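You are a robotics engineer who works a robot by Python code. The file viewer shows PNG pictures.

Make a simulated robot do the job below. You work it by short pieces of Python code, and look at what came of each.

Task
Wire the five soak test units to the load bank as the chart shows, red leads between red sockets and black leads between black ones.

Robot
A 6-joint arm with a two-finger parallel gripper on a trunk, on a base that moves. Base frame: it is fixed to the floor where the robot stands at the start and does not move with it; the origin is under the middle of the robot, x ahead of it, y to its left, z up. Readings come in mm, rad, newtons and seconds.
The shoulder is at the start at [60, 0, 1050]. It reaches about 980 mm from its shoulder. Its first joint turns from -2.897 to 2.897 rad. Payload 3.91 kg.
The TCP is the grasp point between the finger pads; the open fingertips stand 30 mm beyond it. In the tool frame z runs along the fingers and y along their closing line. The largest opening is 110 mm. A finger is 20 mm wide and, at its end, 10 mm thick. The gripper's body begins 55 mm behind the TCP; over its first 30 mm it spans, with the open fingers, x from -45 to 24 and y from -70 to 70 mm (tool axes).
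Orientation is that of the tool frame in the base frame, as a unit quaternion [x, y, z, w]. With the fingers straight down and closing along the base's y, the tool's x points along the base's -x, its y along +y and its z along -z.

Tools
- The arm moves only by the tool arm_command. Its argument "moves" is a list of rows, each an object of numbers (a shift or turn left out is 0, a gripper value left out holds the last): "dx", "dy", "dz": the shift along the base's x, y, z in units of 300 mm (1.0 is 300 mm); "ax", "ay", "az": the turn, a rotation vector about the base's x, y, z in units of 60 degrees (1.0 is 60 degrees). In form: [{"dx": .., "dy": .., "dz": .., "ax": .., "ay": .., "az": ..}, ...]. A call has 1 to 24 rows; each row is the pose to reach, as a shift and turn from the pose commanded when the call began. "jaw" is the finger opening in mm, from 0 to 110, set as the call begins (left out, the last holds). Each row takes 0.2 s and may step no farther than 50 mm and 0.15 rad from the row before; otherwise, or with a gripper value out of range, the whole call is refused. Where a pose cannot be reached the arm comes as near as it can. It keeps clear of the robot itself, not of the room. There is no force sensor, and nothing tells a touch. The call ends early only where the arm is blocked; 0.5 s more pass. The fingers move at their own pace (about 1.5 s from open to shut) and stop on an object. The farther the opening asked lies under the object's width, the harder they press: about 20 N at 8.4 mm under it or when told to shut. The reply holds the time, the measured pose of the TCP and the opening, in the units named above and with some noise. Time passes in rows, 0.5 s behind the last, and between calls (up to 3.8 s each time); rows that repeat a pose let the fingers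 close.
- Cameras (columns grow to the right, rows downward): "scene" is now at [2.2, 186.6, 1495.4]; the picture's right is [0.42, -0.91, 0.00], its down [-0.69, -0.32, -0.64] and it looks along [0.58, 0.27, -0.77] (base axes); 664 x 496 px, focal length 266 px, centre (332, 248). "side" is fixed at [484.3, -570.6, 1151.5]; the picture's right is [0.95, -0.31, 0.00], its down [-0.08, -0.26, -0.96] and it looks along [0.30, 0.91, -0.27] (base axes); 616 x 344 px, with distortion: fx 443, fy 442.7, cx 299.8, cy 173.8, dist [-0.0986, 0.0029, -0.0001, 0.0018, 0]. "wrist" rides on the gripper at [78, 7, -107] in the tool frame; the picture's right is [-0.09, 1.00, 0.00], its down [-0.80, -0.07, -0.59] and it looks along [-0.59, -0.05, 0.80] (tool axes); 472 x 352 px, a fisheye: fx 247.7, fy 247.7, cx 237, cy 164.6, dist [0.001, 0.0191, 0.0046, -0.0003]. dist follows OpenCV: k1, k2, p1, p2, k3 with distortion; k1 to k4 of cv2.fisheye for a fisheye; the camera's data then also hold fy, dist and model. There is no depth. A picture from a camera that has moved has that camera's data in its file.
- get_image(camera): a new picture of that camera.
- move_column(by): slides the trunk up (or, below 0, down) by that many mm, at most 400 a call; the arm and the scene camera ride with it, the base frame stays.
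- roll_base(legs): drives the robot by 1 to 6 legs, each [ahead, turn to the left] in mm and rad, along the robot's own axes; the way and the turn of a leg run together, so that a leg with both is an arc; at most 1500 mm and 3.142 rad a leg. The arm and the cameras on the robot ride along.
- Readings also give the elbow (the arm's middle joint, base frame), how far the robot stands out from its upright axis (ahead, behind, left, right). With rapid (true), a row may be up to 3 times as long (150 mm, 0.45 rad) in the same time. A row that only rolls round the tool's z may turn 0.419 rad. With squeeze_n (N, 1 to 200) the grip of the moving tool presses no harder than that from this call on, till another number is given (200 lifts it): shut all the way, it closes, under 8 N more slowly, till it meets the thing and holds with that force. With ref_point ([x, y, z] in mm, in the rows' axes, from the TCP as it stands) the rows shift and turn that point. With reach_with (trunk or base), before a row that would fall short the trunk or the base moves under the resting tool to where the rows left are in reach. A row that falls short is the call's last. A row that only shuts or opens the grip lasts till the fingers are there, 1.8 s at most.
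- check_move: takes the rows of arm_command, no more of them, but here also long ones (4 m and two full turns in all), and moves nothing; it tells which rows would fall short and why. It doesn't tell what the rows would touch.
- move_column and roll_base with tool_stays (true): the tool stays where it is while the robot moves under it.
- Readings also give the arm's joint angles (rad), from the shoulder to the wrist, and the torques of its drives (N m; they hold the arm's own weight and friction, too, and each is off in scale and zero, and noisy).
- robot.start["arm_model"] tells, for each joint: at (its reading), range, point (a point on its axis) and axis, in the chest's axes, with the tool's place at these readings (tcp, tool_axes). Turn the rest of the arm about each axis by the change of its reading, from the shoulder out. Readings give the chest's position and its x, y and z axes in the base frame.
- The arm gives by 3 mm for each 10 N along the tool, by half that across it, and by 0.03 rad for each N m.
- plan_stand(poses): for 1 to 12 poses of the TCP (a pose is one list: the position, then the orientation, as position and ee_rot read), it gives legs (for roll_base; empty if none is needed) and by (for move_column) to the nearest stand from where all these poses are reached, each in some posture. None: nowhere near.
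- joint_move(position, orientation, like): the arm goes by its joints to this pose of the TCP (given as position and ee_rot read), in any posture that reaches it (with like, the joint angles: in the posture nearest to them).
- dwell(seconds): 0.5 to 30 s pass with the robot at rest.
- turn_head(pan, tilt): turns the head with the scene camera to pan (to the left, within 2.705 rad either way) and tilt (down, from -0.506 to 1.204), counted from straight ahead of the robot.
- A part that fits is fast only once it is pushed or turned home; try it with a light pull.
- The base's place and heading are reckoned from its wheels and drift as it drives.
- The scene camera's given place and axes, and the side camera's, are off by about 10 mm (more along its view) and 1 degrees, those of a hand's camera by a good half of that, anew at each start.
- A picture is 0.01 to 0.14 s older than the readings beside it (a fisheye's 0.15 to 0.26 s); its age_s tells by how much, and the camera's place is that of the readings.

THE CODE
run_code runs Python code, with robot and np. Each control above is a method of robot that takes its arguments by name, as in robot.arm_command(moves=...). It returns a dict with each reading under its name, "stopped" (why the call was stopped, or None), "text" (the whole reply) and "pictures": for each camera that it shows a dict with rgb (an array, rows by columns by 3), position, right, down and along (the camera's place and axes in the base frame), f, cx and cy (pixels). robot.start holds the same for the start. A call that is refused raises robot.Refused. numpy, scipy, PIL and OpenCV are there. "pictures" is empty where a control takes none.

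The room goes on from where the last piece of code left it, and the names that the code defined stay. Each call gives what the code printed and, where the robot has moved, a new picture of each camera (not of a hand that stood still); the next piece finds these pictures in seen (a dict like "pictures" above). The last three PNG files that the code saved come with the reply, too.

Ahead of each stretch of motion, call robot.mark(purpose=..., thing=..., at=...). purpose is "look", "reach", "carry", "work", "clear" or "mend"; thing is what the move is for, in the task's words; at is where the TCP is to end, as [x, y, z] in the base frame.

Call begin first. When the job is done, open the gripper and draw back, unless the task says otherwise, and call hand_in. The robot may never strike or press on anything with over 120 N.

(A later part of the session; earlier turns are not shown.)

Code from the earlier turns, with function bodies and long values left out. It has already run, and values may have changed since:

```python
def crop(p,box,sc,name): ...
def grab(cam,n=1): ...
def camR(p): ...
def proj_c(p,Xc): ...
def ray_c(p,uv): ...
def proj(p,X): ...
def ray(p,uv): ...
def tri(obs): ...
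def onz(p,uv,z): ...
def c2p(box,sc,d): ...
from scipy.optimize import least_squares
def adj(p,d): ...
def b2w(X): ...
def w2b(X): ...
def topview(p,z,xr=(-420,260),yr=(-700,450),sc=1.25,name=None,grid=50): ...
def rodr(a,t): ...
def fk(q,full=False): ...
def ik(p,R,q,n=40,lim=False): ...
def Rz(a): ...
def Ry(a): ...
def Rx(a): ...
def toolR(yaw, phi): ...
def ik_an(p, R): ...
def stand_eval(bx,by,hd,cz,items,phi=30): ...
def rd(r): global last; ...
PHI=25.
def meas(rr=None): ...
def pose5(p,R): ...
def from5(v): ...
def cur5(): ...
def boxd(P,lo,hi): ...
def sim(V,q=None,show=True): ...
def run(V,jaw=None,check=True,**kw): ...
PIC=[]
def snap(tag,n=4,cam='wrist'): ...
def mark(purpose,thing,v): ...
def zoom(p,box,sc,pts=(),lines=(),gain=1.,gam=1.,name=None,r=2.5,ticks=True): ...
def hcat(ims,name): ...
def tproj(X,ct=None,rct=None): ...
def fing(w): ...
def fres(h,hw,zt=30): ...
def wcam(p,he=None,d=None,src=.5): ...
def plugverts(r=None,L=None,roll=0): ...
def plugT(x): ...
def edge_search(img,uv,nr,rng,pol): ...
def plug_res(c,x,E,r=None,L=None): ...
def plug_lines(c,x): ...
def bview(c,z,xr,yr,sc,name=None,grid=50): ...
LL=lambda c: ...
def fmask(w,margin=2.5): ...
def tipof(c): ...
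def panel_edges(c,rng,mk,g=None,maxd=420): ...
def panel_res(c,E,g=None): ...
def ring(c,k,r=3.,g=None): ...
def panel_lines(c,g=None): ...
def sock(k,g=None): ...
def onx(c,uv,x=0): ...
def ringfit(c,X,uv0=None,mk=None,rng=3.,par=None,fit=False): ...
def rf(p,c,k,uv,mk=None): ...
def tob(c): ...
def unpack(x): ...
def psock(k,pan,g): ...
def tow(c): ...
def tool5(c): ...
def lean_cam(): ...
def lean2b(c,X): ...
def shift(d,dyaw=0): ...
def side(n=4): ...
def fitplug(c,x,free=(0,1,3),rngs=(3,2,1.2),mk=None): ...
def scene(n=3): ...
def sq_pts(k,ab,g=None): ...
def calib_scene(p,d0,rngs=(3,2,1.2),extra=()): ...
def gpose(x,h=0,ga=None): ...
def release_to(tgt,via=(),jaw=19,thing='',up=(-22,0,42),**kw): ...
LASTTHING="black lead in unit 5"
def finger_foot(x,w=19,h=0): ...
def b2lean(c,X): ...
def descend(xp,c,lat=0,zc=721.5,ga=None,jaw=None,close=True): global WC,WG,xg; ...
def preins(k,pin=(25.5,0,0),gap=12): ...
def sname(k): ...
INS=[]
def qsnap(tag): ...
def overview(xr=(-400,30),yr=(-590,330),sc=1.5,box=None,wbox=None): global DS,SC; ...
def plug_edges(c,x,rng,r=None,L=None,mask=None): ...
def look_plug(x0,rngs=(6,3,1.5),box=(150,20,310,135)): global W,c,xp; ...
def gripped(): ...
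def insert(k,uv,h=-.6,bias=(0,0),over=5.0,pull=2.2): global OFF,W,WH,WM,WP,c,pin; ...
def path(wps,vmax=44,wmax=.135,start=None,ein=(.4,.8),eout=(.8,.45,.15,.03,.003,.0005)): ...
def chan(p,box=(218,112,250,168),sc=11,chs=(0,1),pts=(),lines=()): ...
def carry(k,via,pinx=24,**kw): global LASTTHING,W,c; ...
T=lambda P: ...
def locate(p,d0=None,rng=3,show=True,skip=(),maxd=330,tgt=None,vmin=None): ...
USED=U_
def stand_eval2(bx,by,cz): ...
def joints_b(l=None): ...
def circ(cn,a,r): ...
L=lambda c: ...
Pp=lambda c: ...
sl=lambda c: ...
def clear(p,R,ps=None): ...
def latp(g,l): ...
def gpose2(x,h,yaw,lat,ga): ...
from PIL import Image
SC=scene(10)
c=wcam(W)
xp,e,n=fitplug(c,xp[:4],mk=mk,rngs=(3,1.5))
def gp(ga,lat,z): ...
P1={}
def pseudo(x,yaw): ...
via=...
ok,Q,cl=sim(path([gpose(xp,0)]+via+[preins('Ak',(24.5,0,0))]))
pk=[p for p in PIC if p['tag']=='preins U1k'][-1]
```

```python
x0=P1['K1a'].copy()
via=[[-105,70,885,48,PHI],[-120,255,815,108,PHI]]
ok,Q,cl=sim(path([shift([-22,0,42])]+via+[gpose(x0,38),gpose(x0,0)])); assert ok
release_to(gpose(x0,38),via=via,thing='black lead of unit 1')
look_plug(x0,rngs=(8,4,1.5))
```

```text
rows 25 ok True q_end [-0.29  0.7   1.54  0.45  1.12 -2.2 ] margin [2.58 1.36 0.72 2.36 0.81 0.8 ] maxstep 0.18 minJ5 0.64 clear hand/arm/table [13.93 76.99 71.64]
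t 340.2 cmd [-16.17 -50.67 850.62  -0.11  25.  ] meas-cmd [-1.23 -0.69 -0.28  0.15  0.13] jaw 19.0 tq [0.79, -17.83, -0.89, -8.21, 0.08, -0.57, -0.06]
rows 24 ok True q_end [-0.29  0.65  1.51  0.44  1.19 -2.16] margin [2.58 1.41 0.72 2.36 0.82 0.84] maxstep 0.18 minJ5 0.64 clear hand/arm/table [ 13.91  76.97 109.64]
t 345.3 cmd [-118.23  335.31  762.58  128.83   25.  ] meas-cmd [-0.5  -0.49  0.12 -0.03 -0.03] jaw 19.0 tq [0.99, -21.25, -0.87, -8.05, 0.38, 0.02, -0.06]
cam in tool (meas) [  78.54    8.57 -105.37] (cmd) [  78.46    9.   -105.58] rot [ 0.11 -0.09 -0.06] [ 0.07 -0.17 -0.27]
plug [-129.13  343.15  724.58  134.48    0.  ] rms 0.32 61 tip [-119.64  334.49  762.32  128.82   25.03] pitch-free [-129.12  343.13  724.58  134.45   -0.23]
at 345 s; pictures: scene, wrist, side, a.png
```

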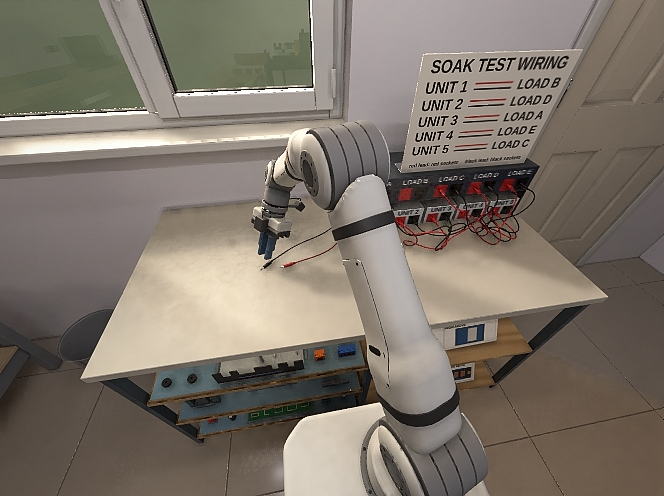

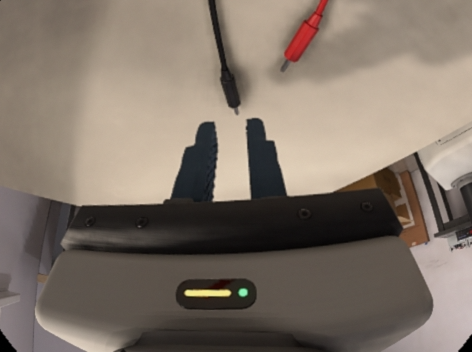

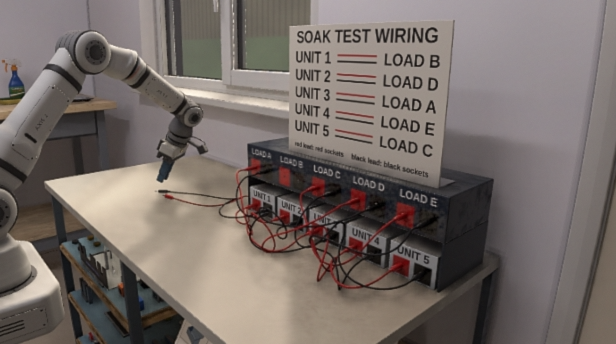

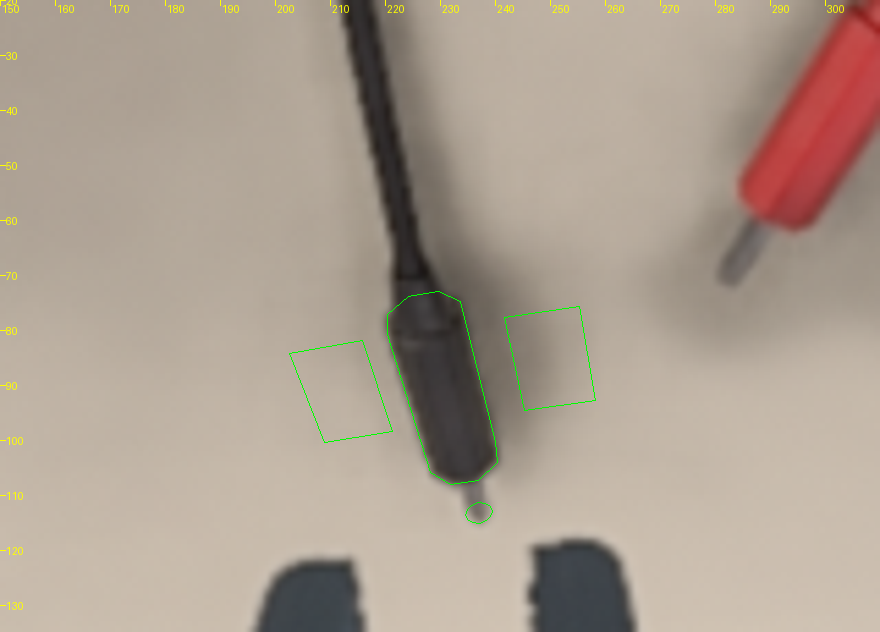

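```python
OFF=np.array([-1.2,-.9,.4]); DPRI=np.array([-1.1,-.1,1.9,0,0,0])
via=[[-123,328,757,132,PHI],[-168,195,835,94,PHI],[-188,20,868,50,PHI],[-140,-130,872,14,PHI],[-64,-167,858,1,PHI]]
ok,Q,cl=sim(path([gpose(xp,0)]+via+[preins('Bk',(24.5,0,0))])); assert ok and cl[0]>10
cg=descend(xp,c,lat=0,zc=723.4,ga=13.6)
if gripped(): carry('Bk',via,pinx=24.5)
```

```text
rows 26 ok True q_end [ 0.48  0.45  1.59  0.29  0.73 -0.66] margin [2.31 1.37 0.51 2.33 0.82 0.75] maxstep 0.18 minJ5 0.72 clear hand/arm/table [26.53 80.09 83.42]
rows 8 ok True q_end [-0.29  0.72  1.51  0.42  1.16 -2.27] margin [2.57 1.34 1.05 2.43 0.81 0.74] maxstep 0.05 minJ5 1.16 clear hand/arm/table [158.54 166.82  70.45]
t 347.0 cmd [-118.2   334.26  723.4   134.48   25.  ] meas-cmd [-0.25 -0.42  1.38  0.16 -0.14] jaw 18.9 tq [1.03, -20.56, -0.83, -6.64, 0.13, -0.26, -0.1]
cam in tool (meas) [  78.14    7.79 -106.62] (cmd) [  77.36    7.73 -108.13] rot [-0.02  0.06  0.01] [-0.17 -0.12  0.01]
tip [-118.75  333.71  724.89  134.62   24.85] plug [-129.17  343.16  724.58  134.97    0.  ] rms 0.37 62 in hand [14.05  0.78 -0.27] dyaw 0.4
t 347.8 cmd [-118.2   334.26  723.4   134.48   25.  ] meas-cmd [ 0.02 -0.54  1.38  0.16 -0.14] jaw 9.4 tq [0.62, -21.06, -0.22, -6.27, 0.11, -0.28, -0.11]
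cam in tool (meas) [  78.14    7.79 -106.62] (cmd) [  77.61    7.63 -108.25] rot [-0.    0.03  0.02] [-0.15 -0.15  0.01]
rows 25 ok True q_end [ 0.48  0.46  1.59  0.29  0.73 -0.66] margin [2.31 1.34 0.51 2.33 0.82 0.73] maxstep 0.18 minJ5 0.72 clear hand/arm/table [26.53 80.09 87.01]
t 353.2 cmd [ -35.59 -168.98  850.88   -0.     25.  ] meas-cmd [-0.45 -0.97 -1.2   0.33 -0.16] jaw 9.4 tq [0.82, -19.67, -0.86, -8.4, 0.13, -0.55, -0.1]
cam in tool (meas) [  79.12    7.69 -106.28] (cmd) [  79.71    6.03 -105.61] rot [-0.06  0.08 -0.06] [-0.22 -0.18  0.14]
d [ 0.08 -0.2   1.5   0.13 -0.    0.06] tip [ -36.25 -169.83  850.89    0.34   24.82] {'Br': [0.0, -0.2]} edges 381 0.21
at 353 s; pictures: scene, wrist, side, a.png
```

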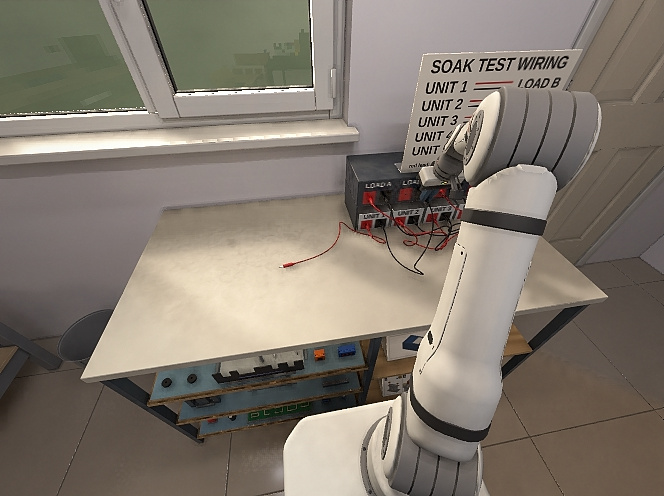

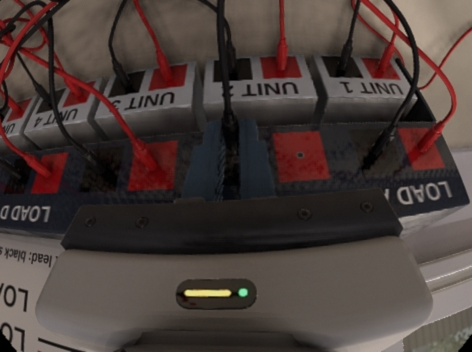

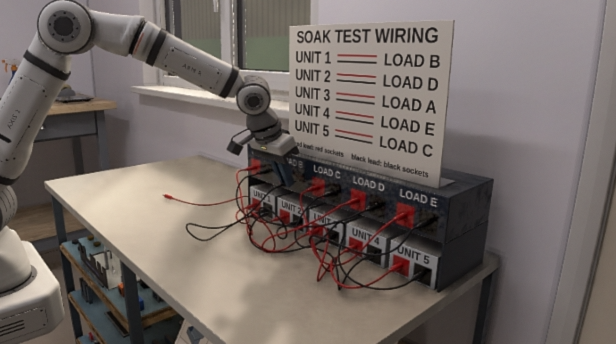

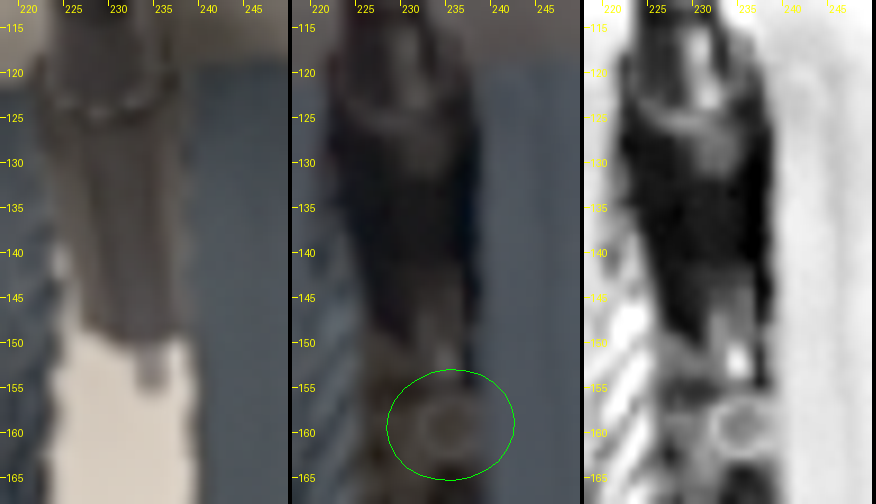

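```python
print(insert('Bk',(234.8,153.2),-.3,over=5.5,pull=2.2))
```

```text
d [ 0.08 -0.2   1.5   0.13 -0.    0.06] tip [ -36.25 -169.83  850.89    0.34   24.82] {'Br': [0.0, -0.2]} edges 381 0.21
pin [25.89 -0.09 -0.3 ] to go [10.08 -0.12 -0.72] OFF [-0.67 -0.85  0.01]
rows 6 ok True q_end [ 0.47  0.49  1.54  0.28  0.74 -0.63] margin [2.38 1.57 0.98 2.57 1.27 2.34] maxstep 0.02 minJ5 0.73 clear hand/arm/table [ 11.8   65.51 197.11]
t 354.5 cmd [ -21.01 -169.09  850.05   -0.34   25.  ] meas-cmd [-1.87 -0.43 -0.53  0.08 -0.4 ] jaw 9.4 tq [0.44, -20.4, -0.96, -9.19, 0.27, -1.24, -0.02]
half: pin-hole [3.64 0.07 0.41] dtq5 -0.69
rows 6 ok True q_end [ 0.46  0.51  1.5   0.27  0.75 -0.61] margin [2.39 1.55 1.03 2.58 1.25 2.37] maxstep 0.02 minJ5 0.74 clear hand/arm/table [  0.    53.61 196.91]
t 355.8 cmd [  -9.11 -169.09  849.85   -0.34   25.  ] meas-cmd [-7.78  0.05 -0.21  0.29 -1.22] jaw 9.4 tq [-1.89, -20.86, -0.58, -12.74, 1.19, -3.56, 0.0]
home: pin-hole [10.46  0.05  0.41] dtq5 -3.01
rows 5 ok True q_end [ 0.46  0.5   1.52  0.27  0.75 -0.62] margin [2.4  1.55 1.05 2.59 1.23 2.38] maxstep 0.02 minJ5 0.75 clear hand/arm/table [  2.25  55.96 197.18]
t 356.9 cmd [ -17.24 -169.09  850.81   -0.34   25.  ] meas-cmd [ 0.44  0.05 -1.28  0.22  0.08] jaw 9.4 tq [2.49, -21.24, -0.59, -7.9, -0.33, -0.1, -0.08]
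pull: pin-hole [10.59  0.02  0.89] dtq5 0.45
True
at 357 s; pictures: scene, wrist, side, a.png
```

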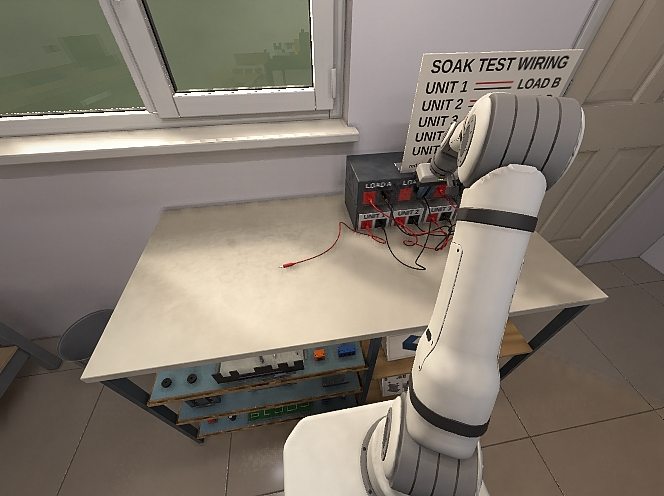

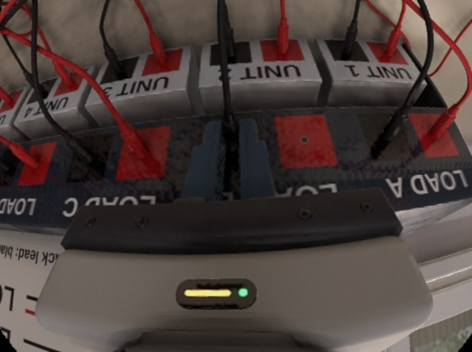

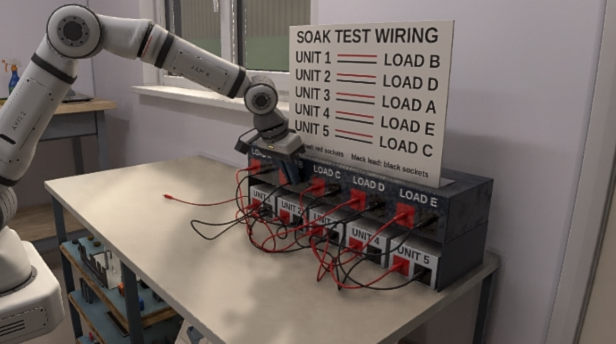

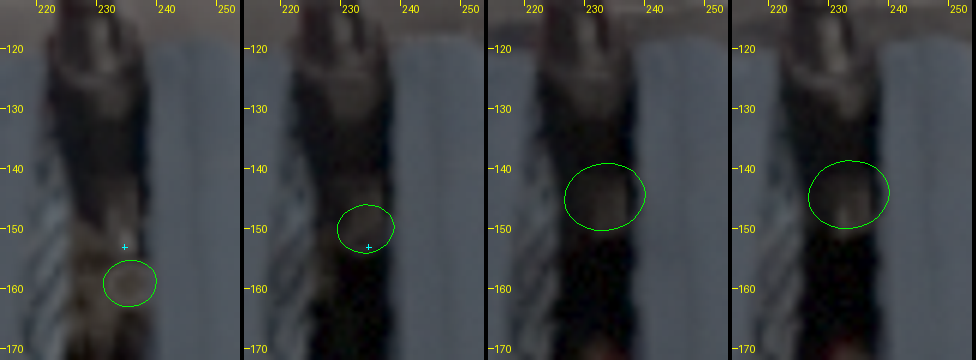

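```python
SC=scene(); x0,e,n=fitplug(SC,P1['R1a'][:4],rngs=(6,3,1.2)); print(x0,e,n); x0[3]=104
via=[[-100,-60,898,22,PHI],[-130,150,850,78,PHI]]
ok,Q,cl=sim(path([shift([-22,0,42])]+via+[gpose(x0,38),gpose(x0,0)])); assert ok
release_to(gpose(x0,38),via=via,thing='red lead of unit 1')
look_plug(x0,rngs=(8,4,1.5))
```

```text
[-132.91  288.06  724.58  100.18    0.  ] 0.31498868329375823 19
rows 22 ok True q_end [-0.17  0.56  1.8   0.57  0.9  -2.03] margin [2.38 1.5  0.69 2.29 0.99 0.98] maxstep 0.13 minJ5 0.74 clear hand/arm/table [14.3  68.01 71.64]
t 357.7 cmd [ -17.24 -169.09  850.81   -0.34   25.  ] meas-cmd [-1.02 -0.7  -1.08  0.22  0.08] jaw 19.4 tq [0.41, -19.96, -0.93, -8.96, 0.12, -0.55, -0.03]
rows 21 ok True q_end [-0.17  0.51  1.77  0.54  0.97 -1.97] margin [2.38 1.55 0.69 2.32 1.   1.03] maxstep 0.13 minJ5 0.74 clear hand/arm/table [ 14.26  67.97 109.64]
t 362.0 cmd [-129.89  275.93  762.58  104.     25.  ] meas-cmd [ 0.29 -0.21 -0.5   0.05  0.32] jaw 19.4 tq [0.84, -19.37, -0.45, -7.0, 0.39, -0.05, -0.11]
cam in tool (meas) [  78.17    8.39 -103.7 ] (cmd) [  79.39    8.03 -102.92] rot [-0.02  0.   -0.04] [ 0.31 -0.07 -0.05]
plug [-132.81  286.42  724.58  100.33    0.  ] rms 0.37 62 tip [-130.45  276.26  760.87  104.03   25.32] pitch-free [-132.75  286.1   724.58  100.29   -1.86]
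at 362 s; pictures: scene, wrist, side, a.png
```

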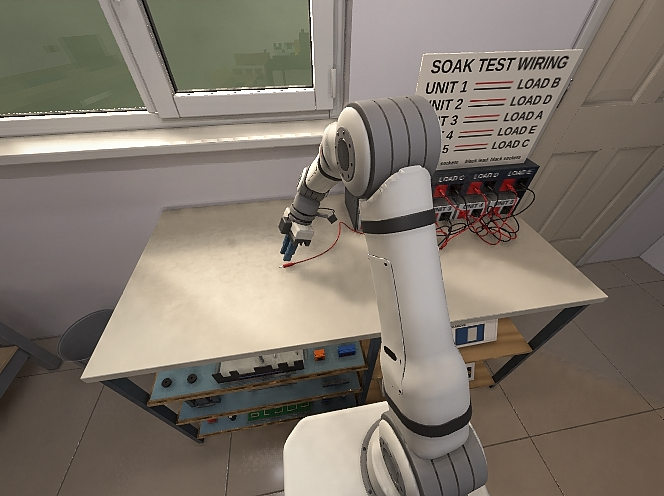

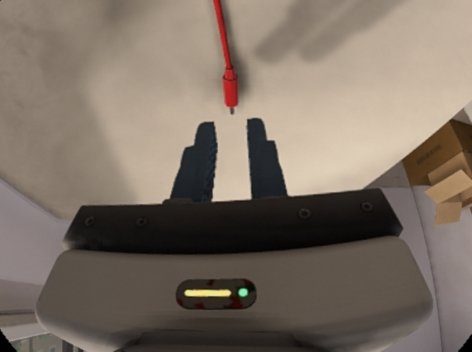

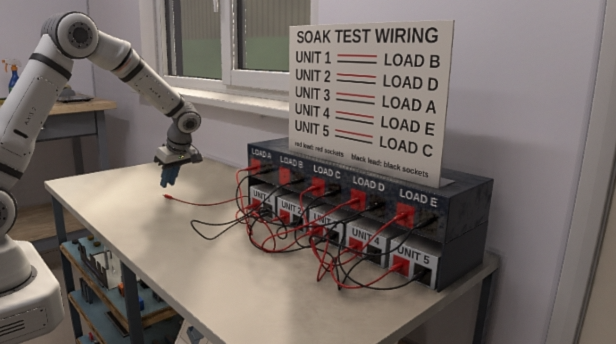

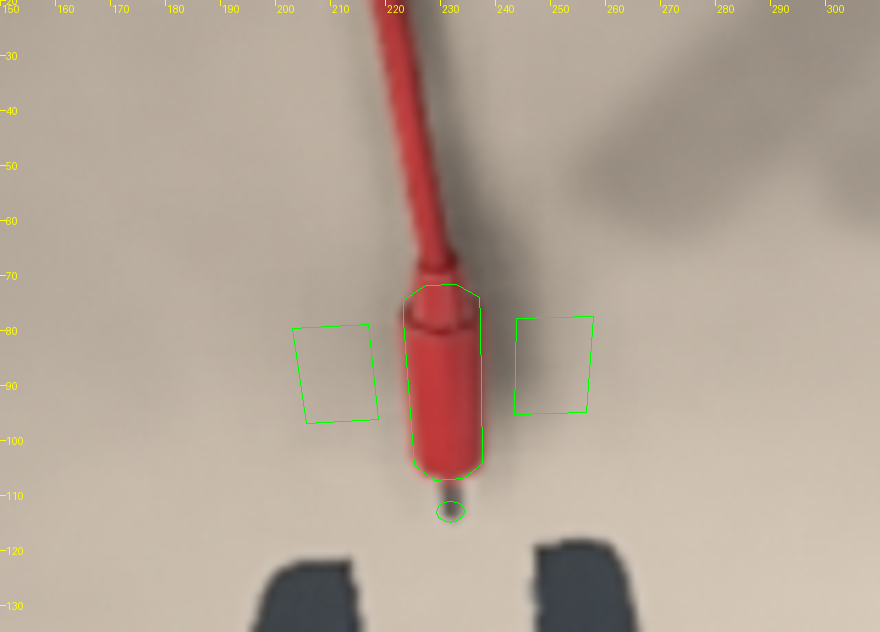

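```python
OFF=np.array([-.9,-.5,.2]); DPRI=np.array([-.6,0,1.7,0,0,0])
via=[[-132,270,757,99,PHI],[-168,160,835,72,PHI],[-182,10,872,38,PHI],[-135,-95,876,10,PHI],[-64,-117,859,1,PHI]]
ok,Q,cl=sim(path([gpose(xp,0)]+via+[preins('Br',(24.5,0,0))])); assert ok and cl[0]>10
cg=descend(xp,c,lat=0,zc=723.8,ga=13.5)
if gripped(): carry('Br',via,pinx=24.5)
```

```text
rows 22 ok True q_end [ 0.4   0.4   1.67  0.26  0.68 -0.56] margin [2.4  1.53 0.49 2.28 1.04 1.02] maxstep 0.16 minJ5 0.68 clear hand/arm/table [26.83 80.39 81.72]
rows 8 ok True q_end [-0.17  0.55  1.82  0.59  0.86 -1.99] margin [2.69 1.51 0.74 2.27 1.04 1.01] maxstep 0.04 minJ5 0.86 clear hand/arm/table [117.12 131.77  70.85]
t 363.7 cmd [-129.82  272.8   723.8   100.33   25.  ] meas-cmd [-0.84 -0.35  0.22 -0.05  0.06] jaw 19.4 tq [1.12, -18.03, -0.62, -6.13, 0.19, -0.21, -0.11]
cam in tool (meas) [  78.59    8.18 -107.28] (cmd) [  78.81    9.07 -107.49] rot [ 0.06  0.12 -0.08] [ 0.12  0.12 -0.17]
tip [-131.06  272.21  724.42  100.2    25.09] plug [-133.88  286.3   724.58  100.55    0.  ] rms 0.64 62 in hand [14.37  0.28  0.14] dyaw 0.3
t 364.5 cmd [-129.82  272.8   723.8   100.33   25.  ] meas-cmd [-0.97 -0.62  0.22 -0.05  0.06] jaw 9.9 tq [0.45, -17.49, -0.26, -6.48, 0.2, -0.18, -0.06]
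cam in tool (meas) [  78.64    8.09 -107.31] (cmd) [  79.08    9.16 -107.61] rot [ 0.06  0.12 -0.06] [ 0.12  0.13 -0.16]
rows 21 ok True q_end [ 0.4   0.41  1.66  0.26  0.68 -0.56] margin [2.4  1.51 0.49 2.27 1.08 1.01] maxstep 0.16 minJ5 0.68 clear hand/arm/table [26.83 80.39 87.54]
t 368.8 cmd [ -35.89 -118.72  851.08   -0.     25.  ] meas-cmd [-0.82  0.01 -0.77 -0.09 -0.  ] jaw 9.9 tq [0.99, -18.77, -0.53, -8.38, 0.18, -0.55, -0.06]
cam in tool (meas) [  77.76    5.95 -106.2 ] (cmd) [  78.81    5.93 -105.86] rot [-0.17 -0.18 -0.04] [-0.18 -0.17 -0.2 ]
d [-0.08  0.3   1.52  0.11  0.06 -0.01] tip [ -36.53 -118.62  851.65   -0.03   24.86] {} edges 275 0.21
at 369 s; pictures: scene, wrist, side, a.png
```

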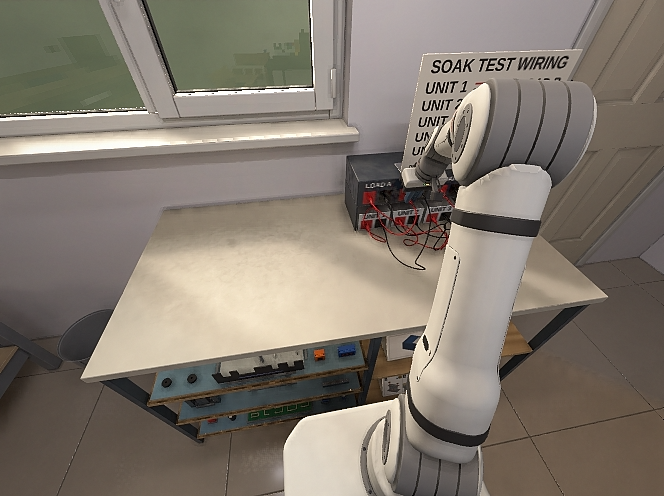

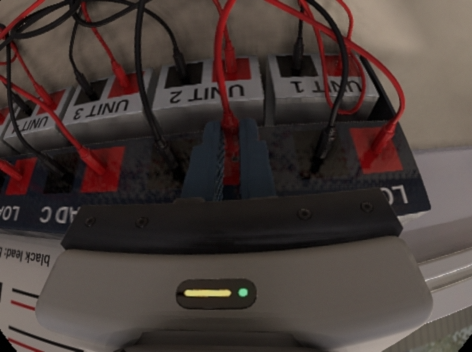

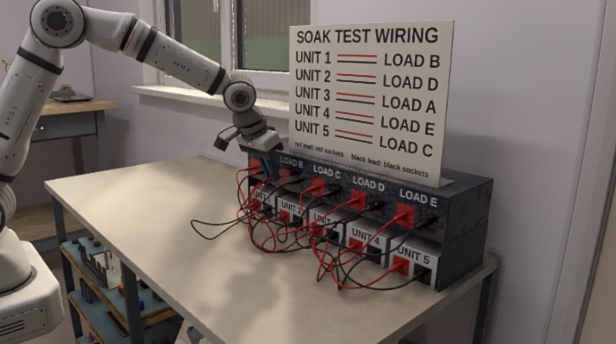

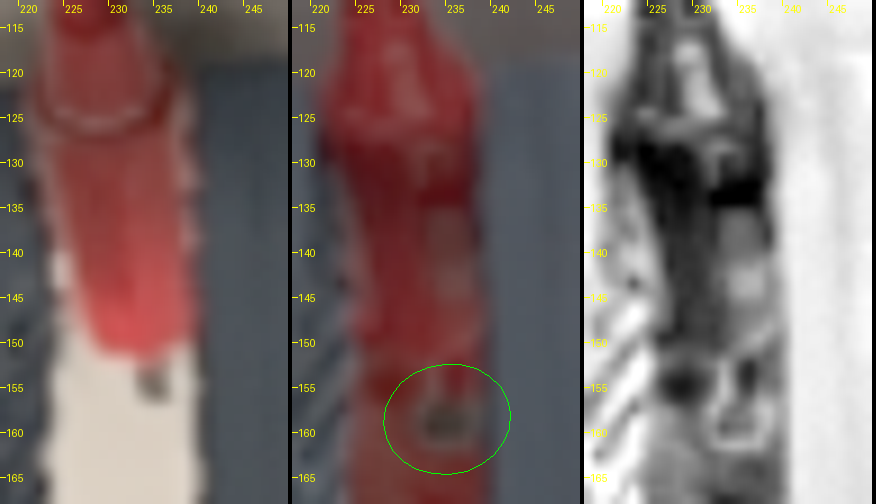

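```python
print(insert('Br',(235.0,154.1),-.3,over=5.5,pull=2.2))
```

```text
d [-0.08  0.3   1.52  0.11  0.06 -0.01] tip [ -36.53 -118.62  851.65   -0.03   24.86] {} edges 275 0.21
pin [27.19 -0.05 -0.3 ] to go [ 9.06 -0.53 -1.51] OFF [-0.64  0.09  0.57]
rows 6 ok True q_end [ 0.39  0.44  1.62  0.25  0.69 -0.54] margin [2.46 1.62 0.9  2.6  1.31 2.44] maxstep 0.02 minJ5 0.68 clear hand/arm/table [ 13.26  66.84 196.53]
t 370.1 cmd [ -22.33 -119.25  849.47    0.03   25.  ] meas-cmd [-1.97 -0.2   0.01 -0.11 -0.11] jaw 9.9 tq [1.27, -17.13, -0.99, -8.27, 0.2, -0.86, -0.04]
half: pin-hole [ 3.1  -0.32  0.53] dtq5 -0.31
rows 6 ok True q_end [ 0.38  0.46  1.58  0.24  0.71 -0.53] margin [2.47 1.6  0.94 2.61 1.3  2.45] maxstep 0.02 minJ5 0.69 clear hand/arm/table [  1.36  54.94 196.33]
t 371.4 cmd [ -10.43 -119.25  849.27    0.03   25.  ] meas-cmd [-6.11 -0.4   0.94 -0.13 -0.92] jaw 9.8 tq [-0.33, -18.46, -0.49, -13.39, 0.84, -3.5, -0.08]
home: pin-hole [10.66 -0.26  0.56] dtq5 -2.95
rows 5 ok True q_end [ 0.38  0.45  1.6   0.24  0.7  -0.53] margin [2.48 1.6  0.96 2.62 1.28 2.47] maxstep 0.02 minJ5 0.70 clear hand/arm/table [  3.65  57.23 196.61]
t 372.5 cmd [ -18.36 -119.25  850.26    0.03   25.  ] meas-cmd [ 1.13  0.57 -1.22  0.12  0.12] jaw 9.8 tq [2.93, -19.75, -0.8, -7.27, -0.41, -0.06, -0.07]
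pull: pin-hole [10.58 -0.23  0.63] dtq5 0.49
True
at 373 s; pictures: scene, wrist, side, a.png
```

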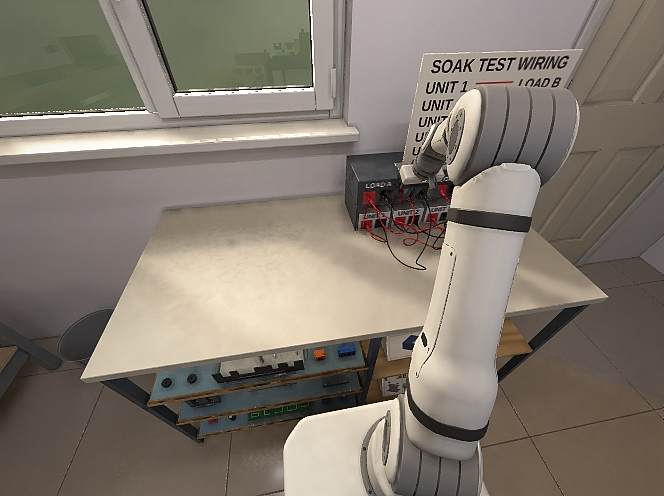

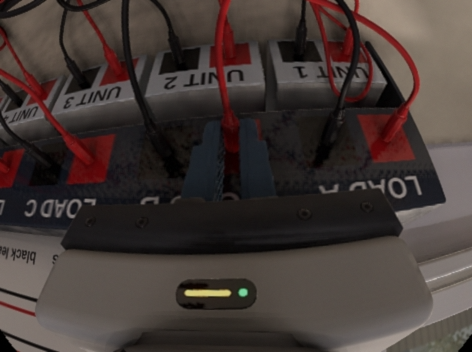

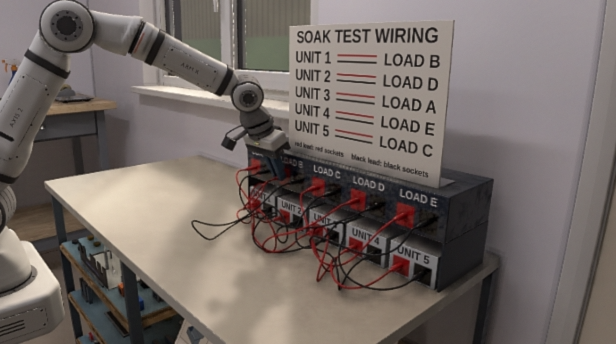

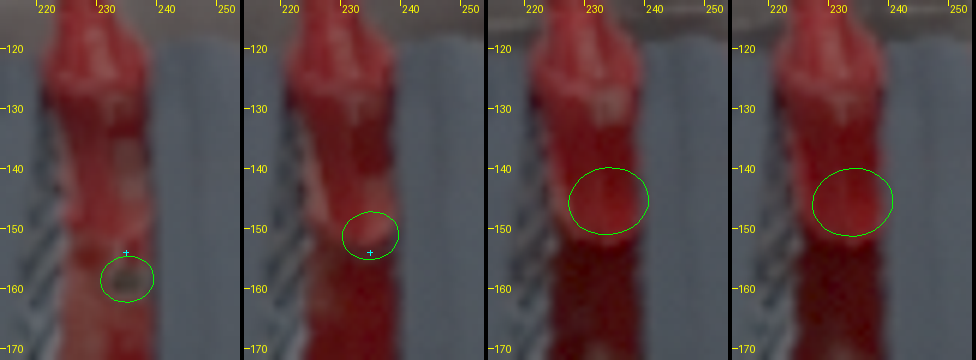

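```python
v0=cur5(); a=v0.copy(); a[:3]+=(-22,0,44); fin=np.array([-135,-215,968,0,PHI])
V=path([a,fin]); ok,Q,cl=sim(V); assert ok
mark('clear',LASTTHING,fin); run([v0],jaw=36,check=False); run(V)
W=snap('final',16); cF,dF,hF=locate(W,maxd=600)
zoom(W,(20,0,452,150),3.3,gam=.6,name='a.png',ticks=False)
DS=side(12); zoom(DS,(180,140,460,300),5,gam=.7,name='c.png',ticks=False)
```

```text
rows 11 ok True q_end [ 0.65  0.23  1.59  0.31  0.99 -0.78] margin [2.21 1.61 0.94 2.55 1.02 2.22] maxstep 0.07 minJ5 0.70 clear hand/arm/table [ 15.04  68.62 211.1 ]
t 373.5 cmd [ -18.36 -119.25  850.26    0.03   25.  ] meas-cmd [-0.41 -0.36 -0.12  0.12  0.12] jaw 35.8 tq [0.44, -19.77, -0.77, -8.45, 0.02, -0.52, -0.03]
rows 11 ok True q_end [ 0.65  0.23  1.59  0.31  0.99 -0.78] margin [2.21 1.62 0.94 2.55 1.02 2.23] maxstep 0.07 minJ5 0.70 clear hand/arm/table [ 15.04  68.62 211.1 ]
t 376.0 cmd [-135. -215.  968.   -0.   25.] meas-cmd [-0.58 -1.24 -0.96  0.17  0.15] jaw 35.8 tq [0.59, -15.78, -0.9, -8.64, 0.35, -0.56, -0.11]
cam in tool (meas) [  78.18    6.14 -105.16] (cmd) [  79.46    4.06 -104.37] rot [-0.01  0.06 -0.09] [ 0.11 -0.24 -0.27]
d [-0.6  0.   1.7  0.   0.   0. ] tip [-135.76 -216.74  968.19    0.13   25.14] {} edges 0 -1.00
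at 376 s; pictures: scene, wrist, side, a.png, c.png
```

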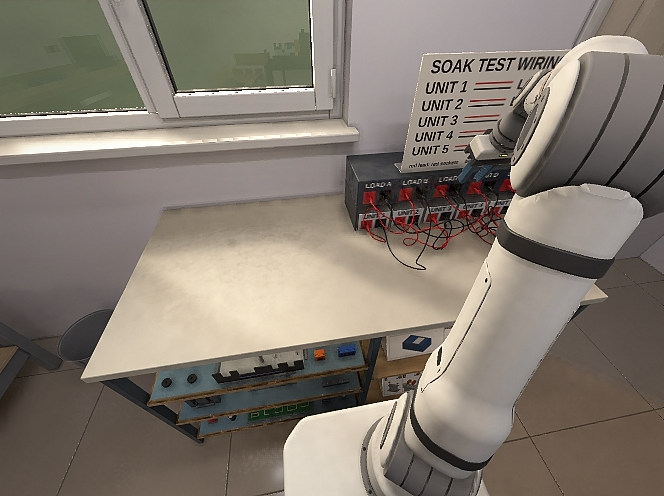

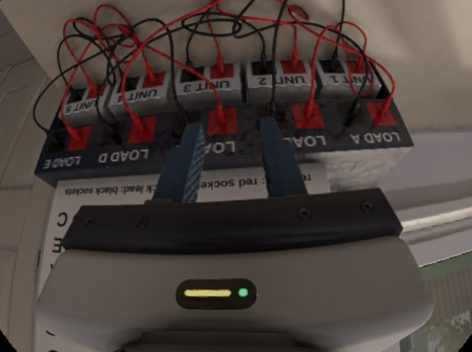

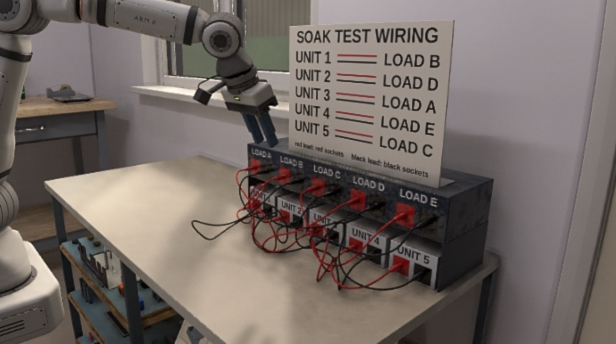

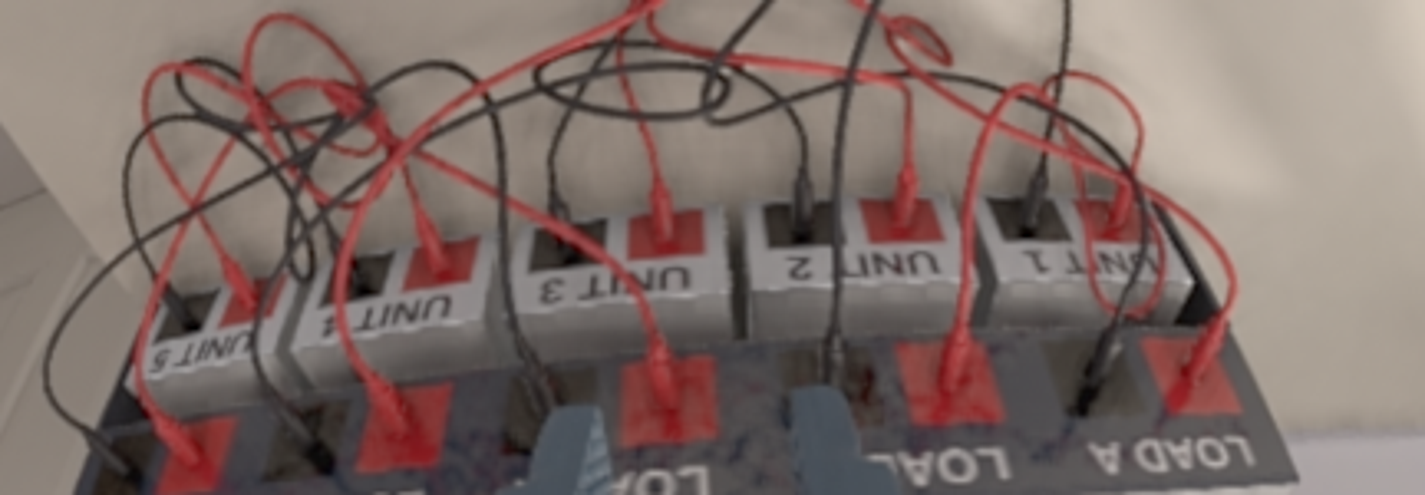

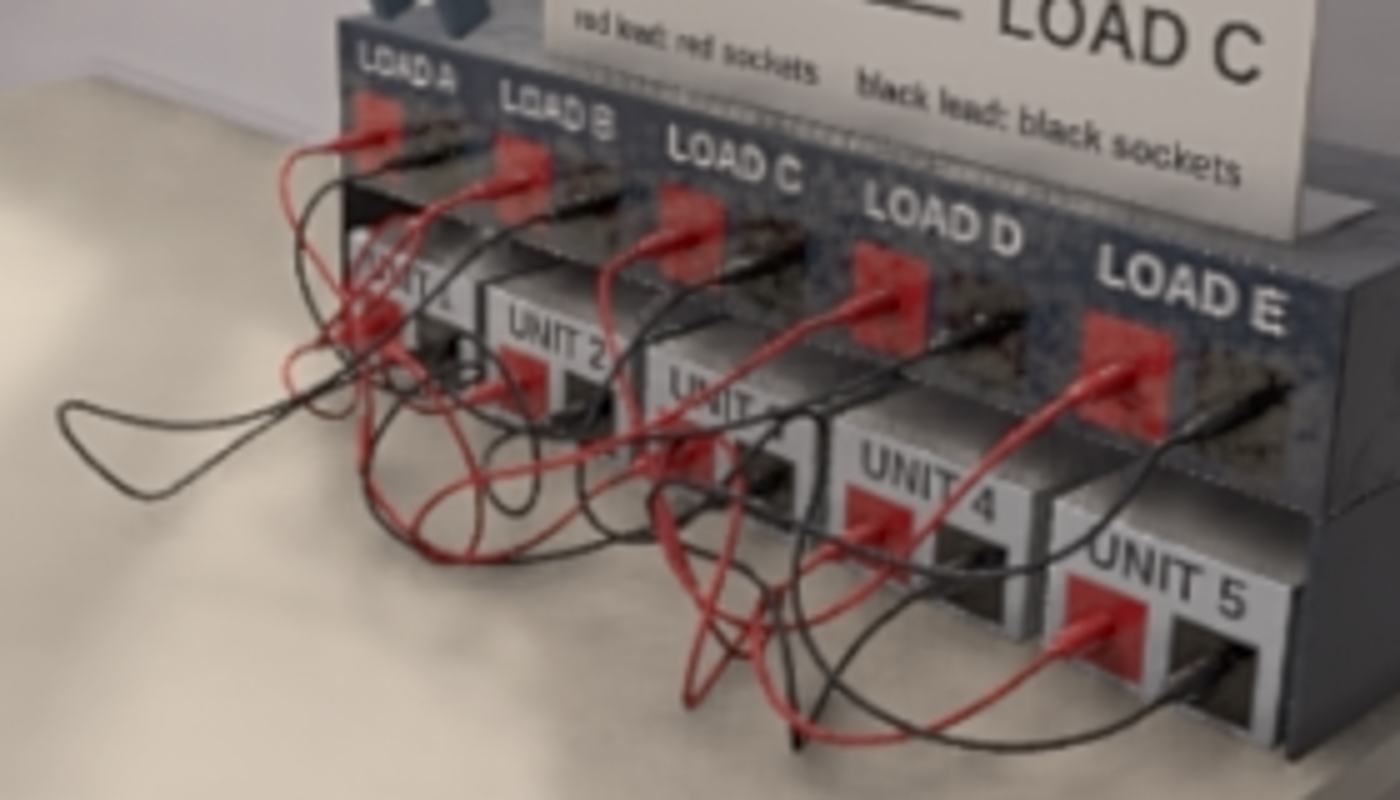

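```python
from PIL import ImageDraw
def sheet(items,name,sc=7,hw=17):
    tiles=[]
    for k,p,cc in items:
        s=sock(k); x=[s[0]-.5,s[1],s[2],0,0]; u=proj(cc,s-[16,0,0])[0]; u0,v0=int(u[0])-hw,int(u[1])-hw
        im=zoom(p,(u0,v0,u0+2*hw,v0+2*hw),sc,lines=plug_lines(cc,x)[:1],gam=.5,ticks=False); ImageDraw.Draw(im).text((3,3),k,fill=(255,255,0)); tiles.append(im)
    w=tiles[0].width; S=Image.new('RGB',(w*5,w*int(np.ceil(len(tiles)/5))))
    for i,t in enumerate(tiles): S.paste(t,((i%5)*w,(i//5)*w))
    S.save(name)
order=[a+'r' for a in 'ABCDE']+[a+'k' for a in 'ABCDE']+['U%dr'%i for i in range(1,6)]+['U%dk'%i for i in range(1,6)]
sheet([(k,DS,DS) for k in order],'a.png',sc=10,hw=13)
# refine the hand camera on the panel's edges, then the same check from above
d=np.array(DPRI,float); mke=fmask(last['gripper_width'],2.5)
for rng in (3,1.5):
    cF=wcam(W,None,d); E=panel_edges(cF,rng,mke,None,520)
    d=least_squares(lambda d:np.r_[panel_res(wcam(W,None,d),E)/.6,(d-DPRI)/[1.5,1.5,1.5,.003,.003,.003]],d,loss='soft_l1',x_scale='jac').x
cF=wcam(W,None,d); print(d,sum(len(v[0]) for v in E.values()))
sheet([(k,W,cF) for k in order],'b.png',sc=8,hw=16)
```

```text
[-1.57 -0.59  3.15  0.   -0.    0.  ] 601
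at 376 s; pictures: a.png, b.png
```

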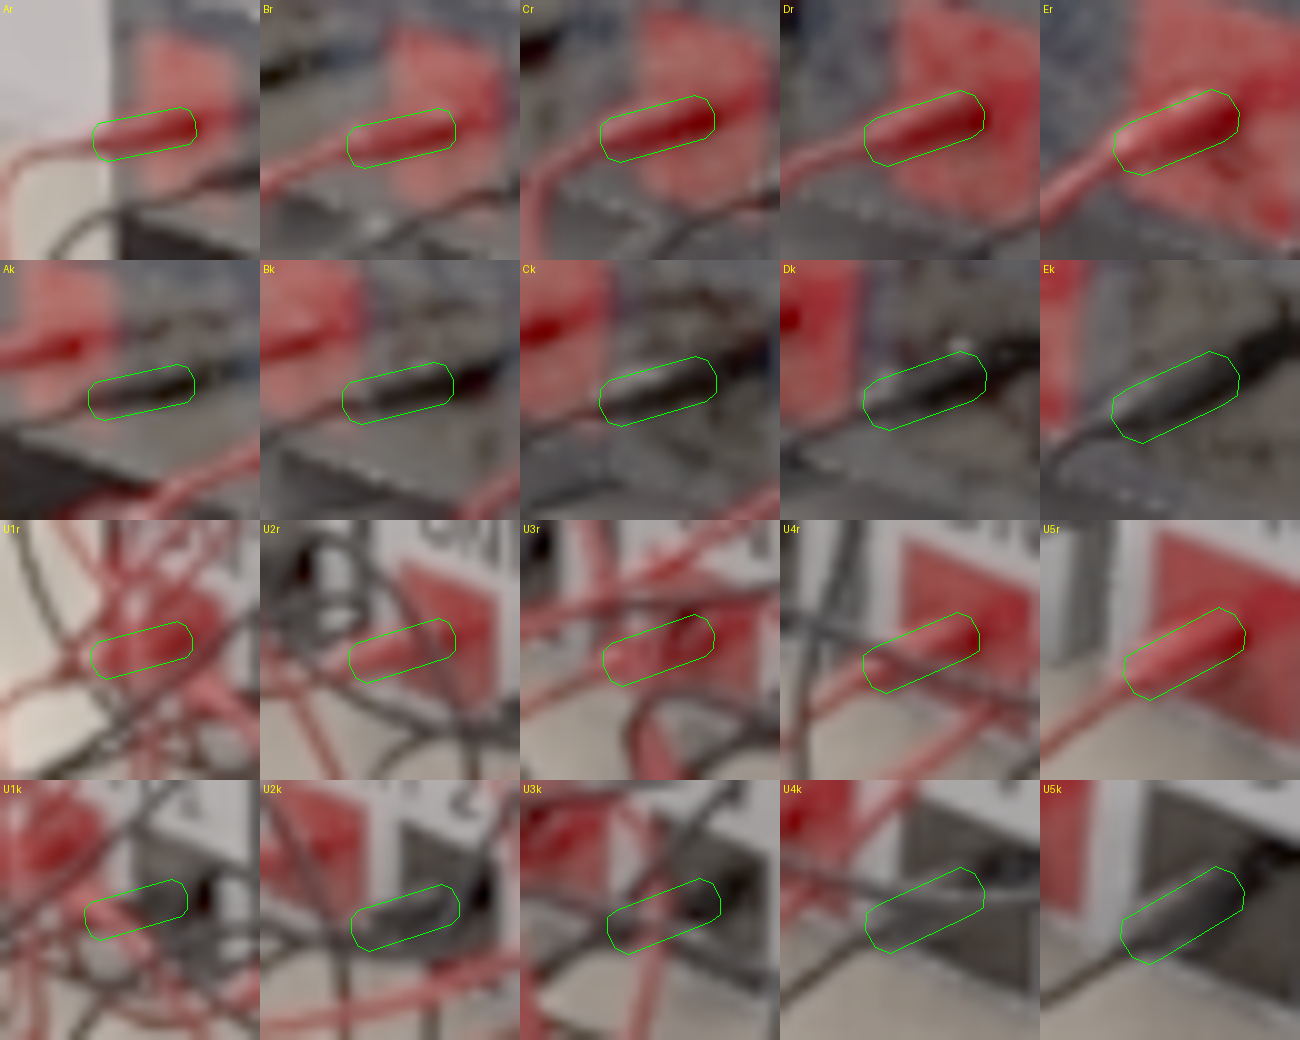

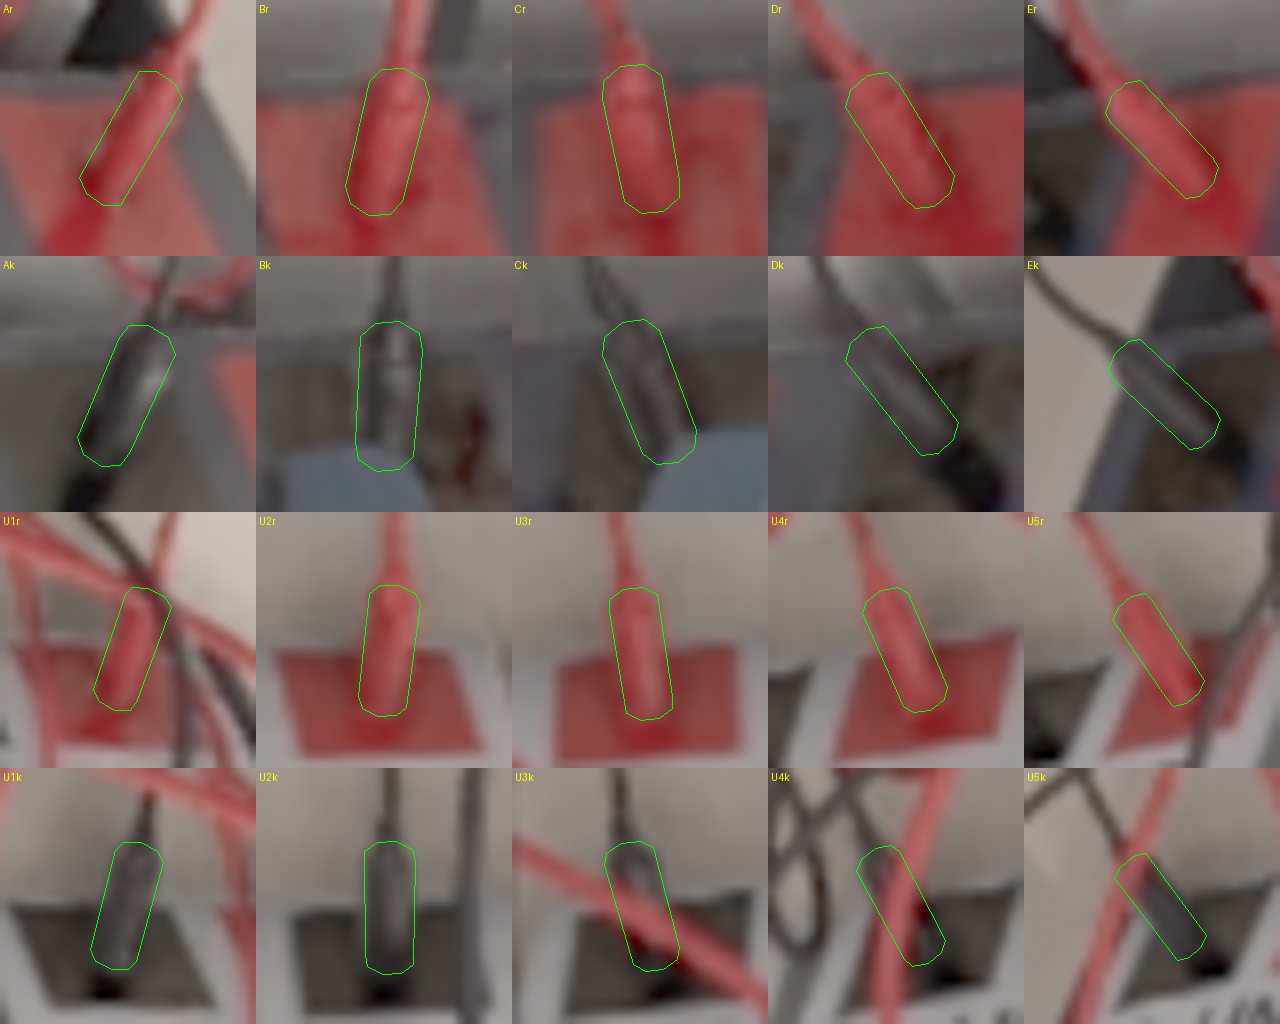

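```python
zoom(W,(25,0,215,150),7,gam=.65,name='a.png',ticks=False)
DS=side(20); zoom(DS,(285,180,450,300),8.5,gam=.7,name='c.png',ticks=False)
print([(r_[0]) for r_ in INS]); print(len(USED))
```

```text
['U5r', 'U4r', 'U4k', 'Er', 'U3k', 'U3r', 'Cr', 'Ek', 'Ck', 'U2k', 'Dk', 'U2r', 'U1r', 'U1k', 'Ar', 'Dr', 'Ak', 'Bk', 'Br']
20
at 376 s; pictures: a.png, c.png
```

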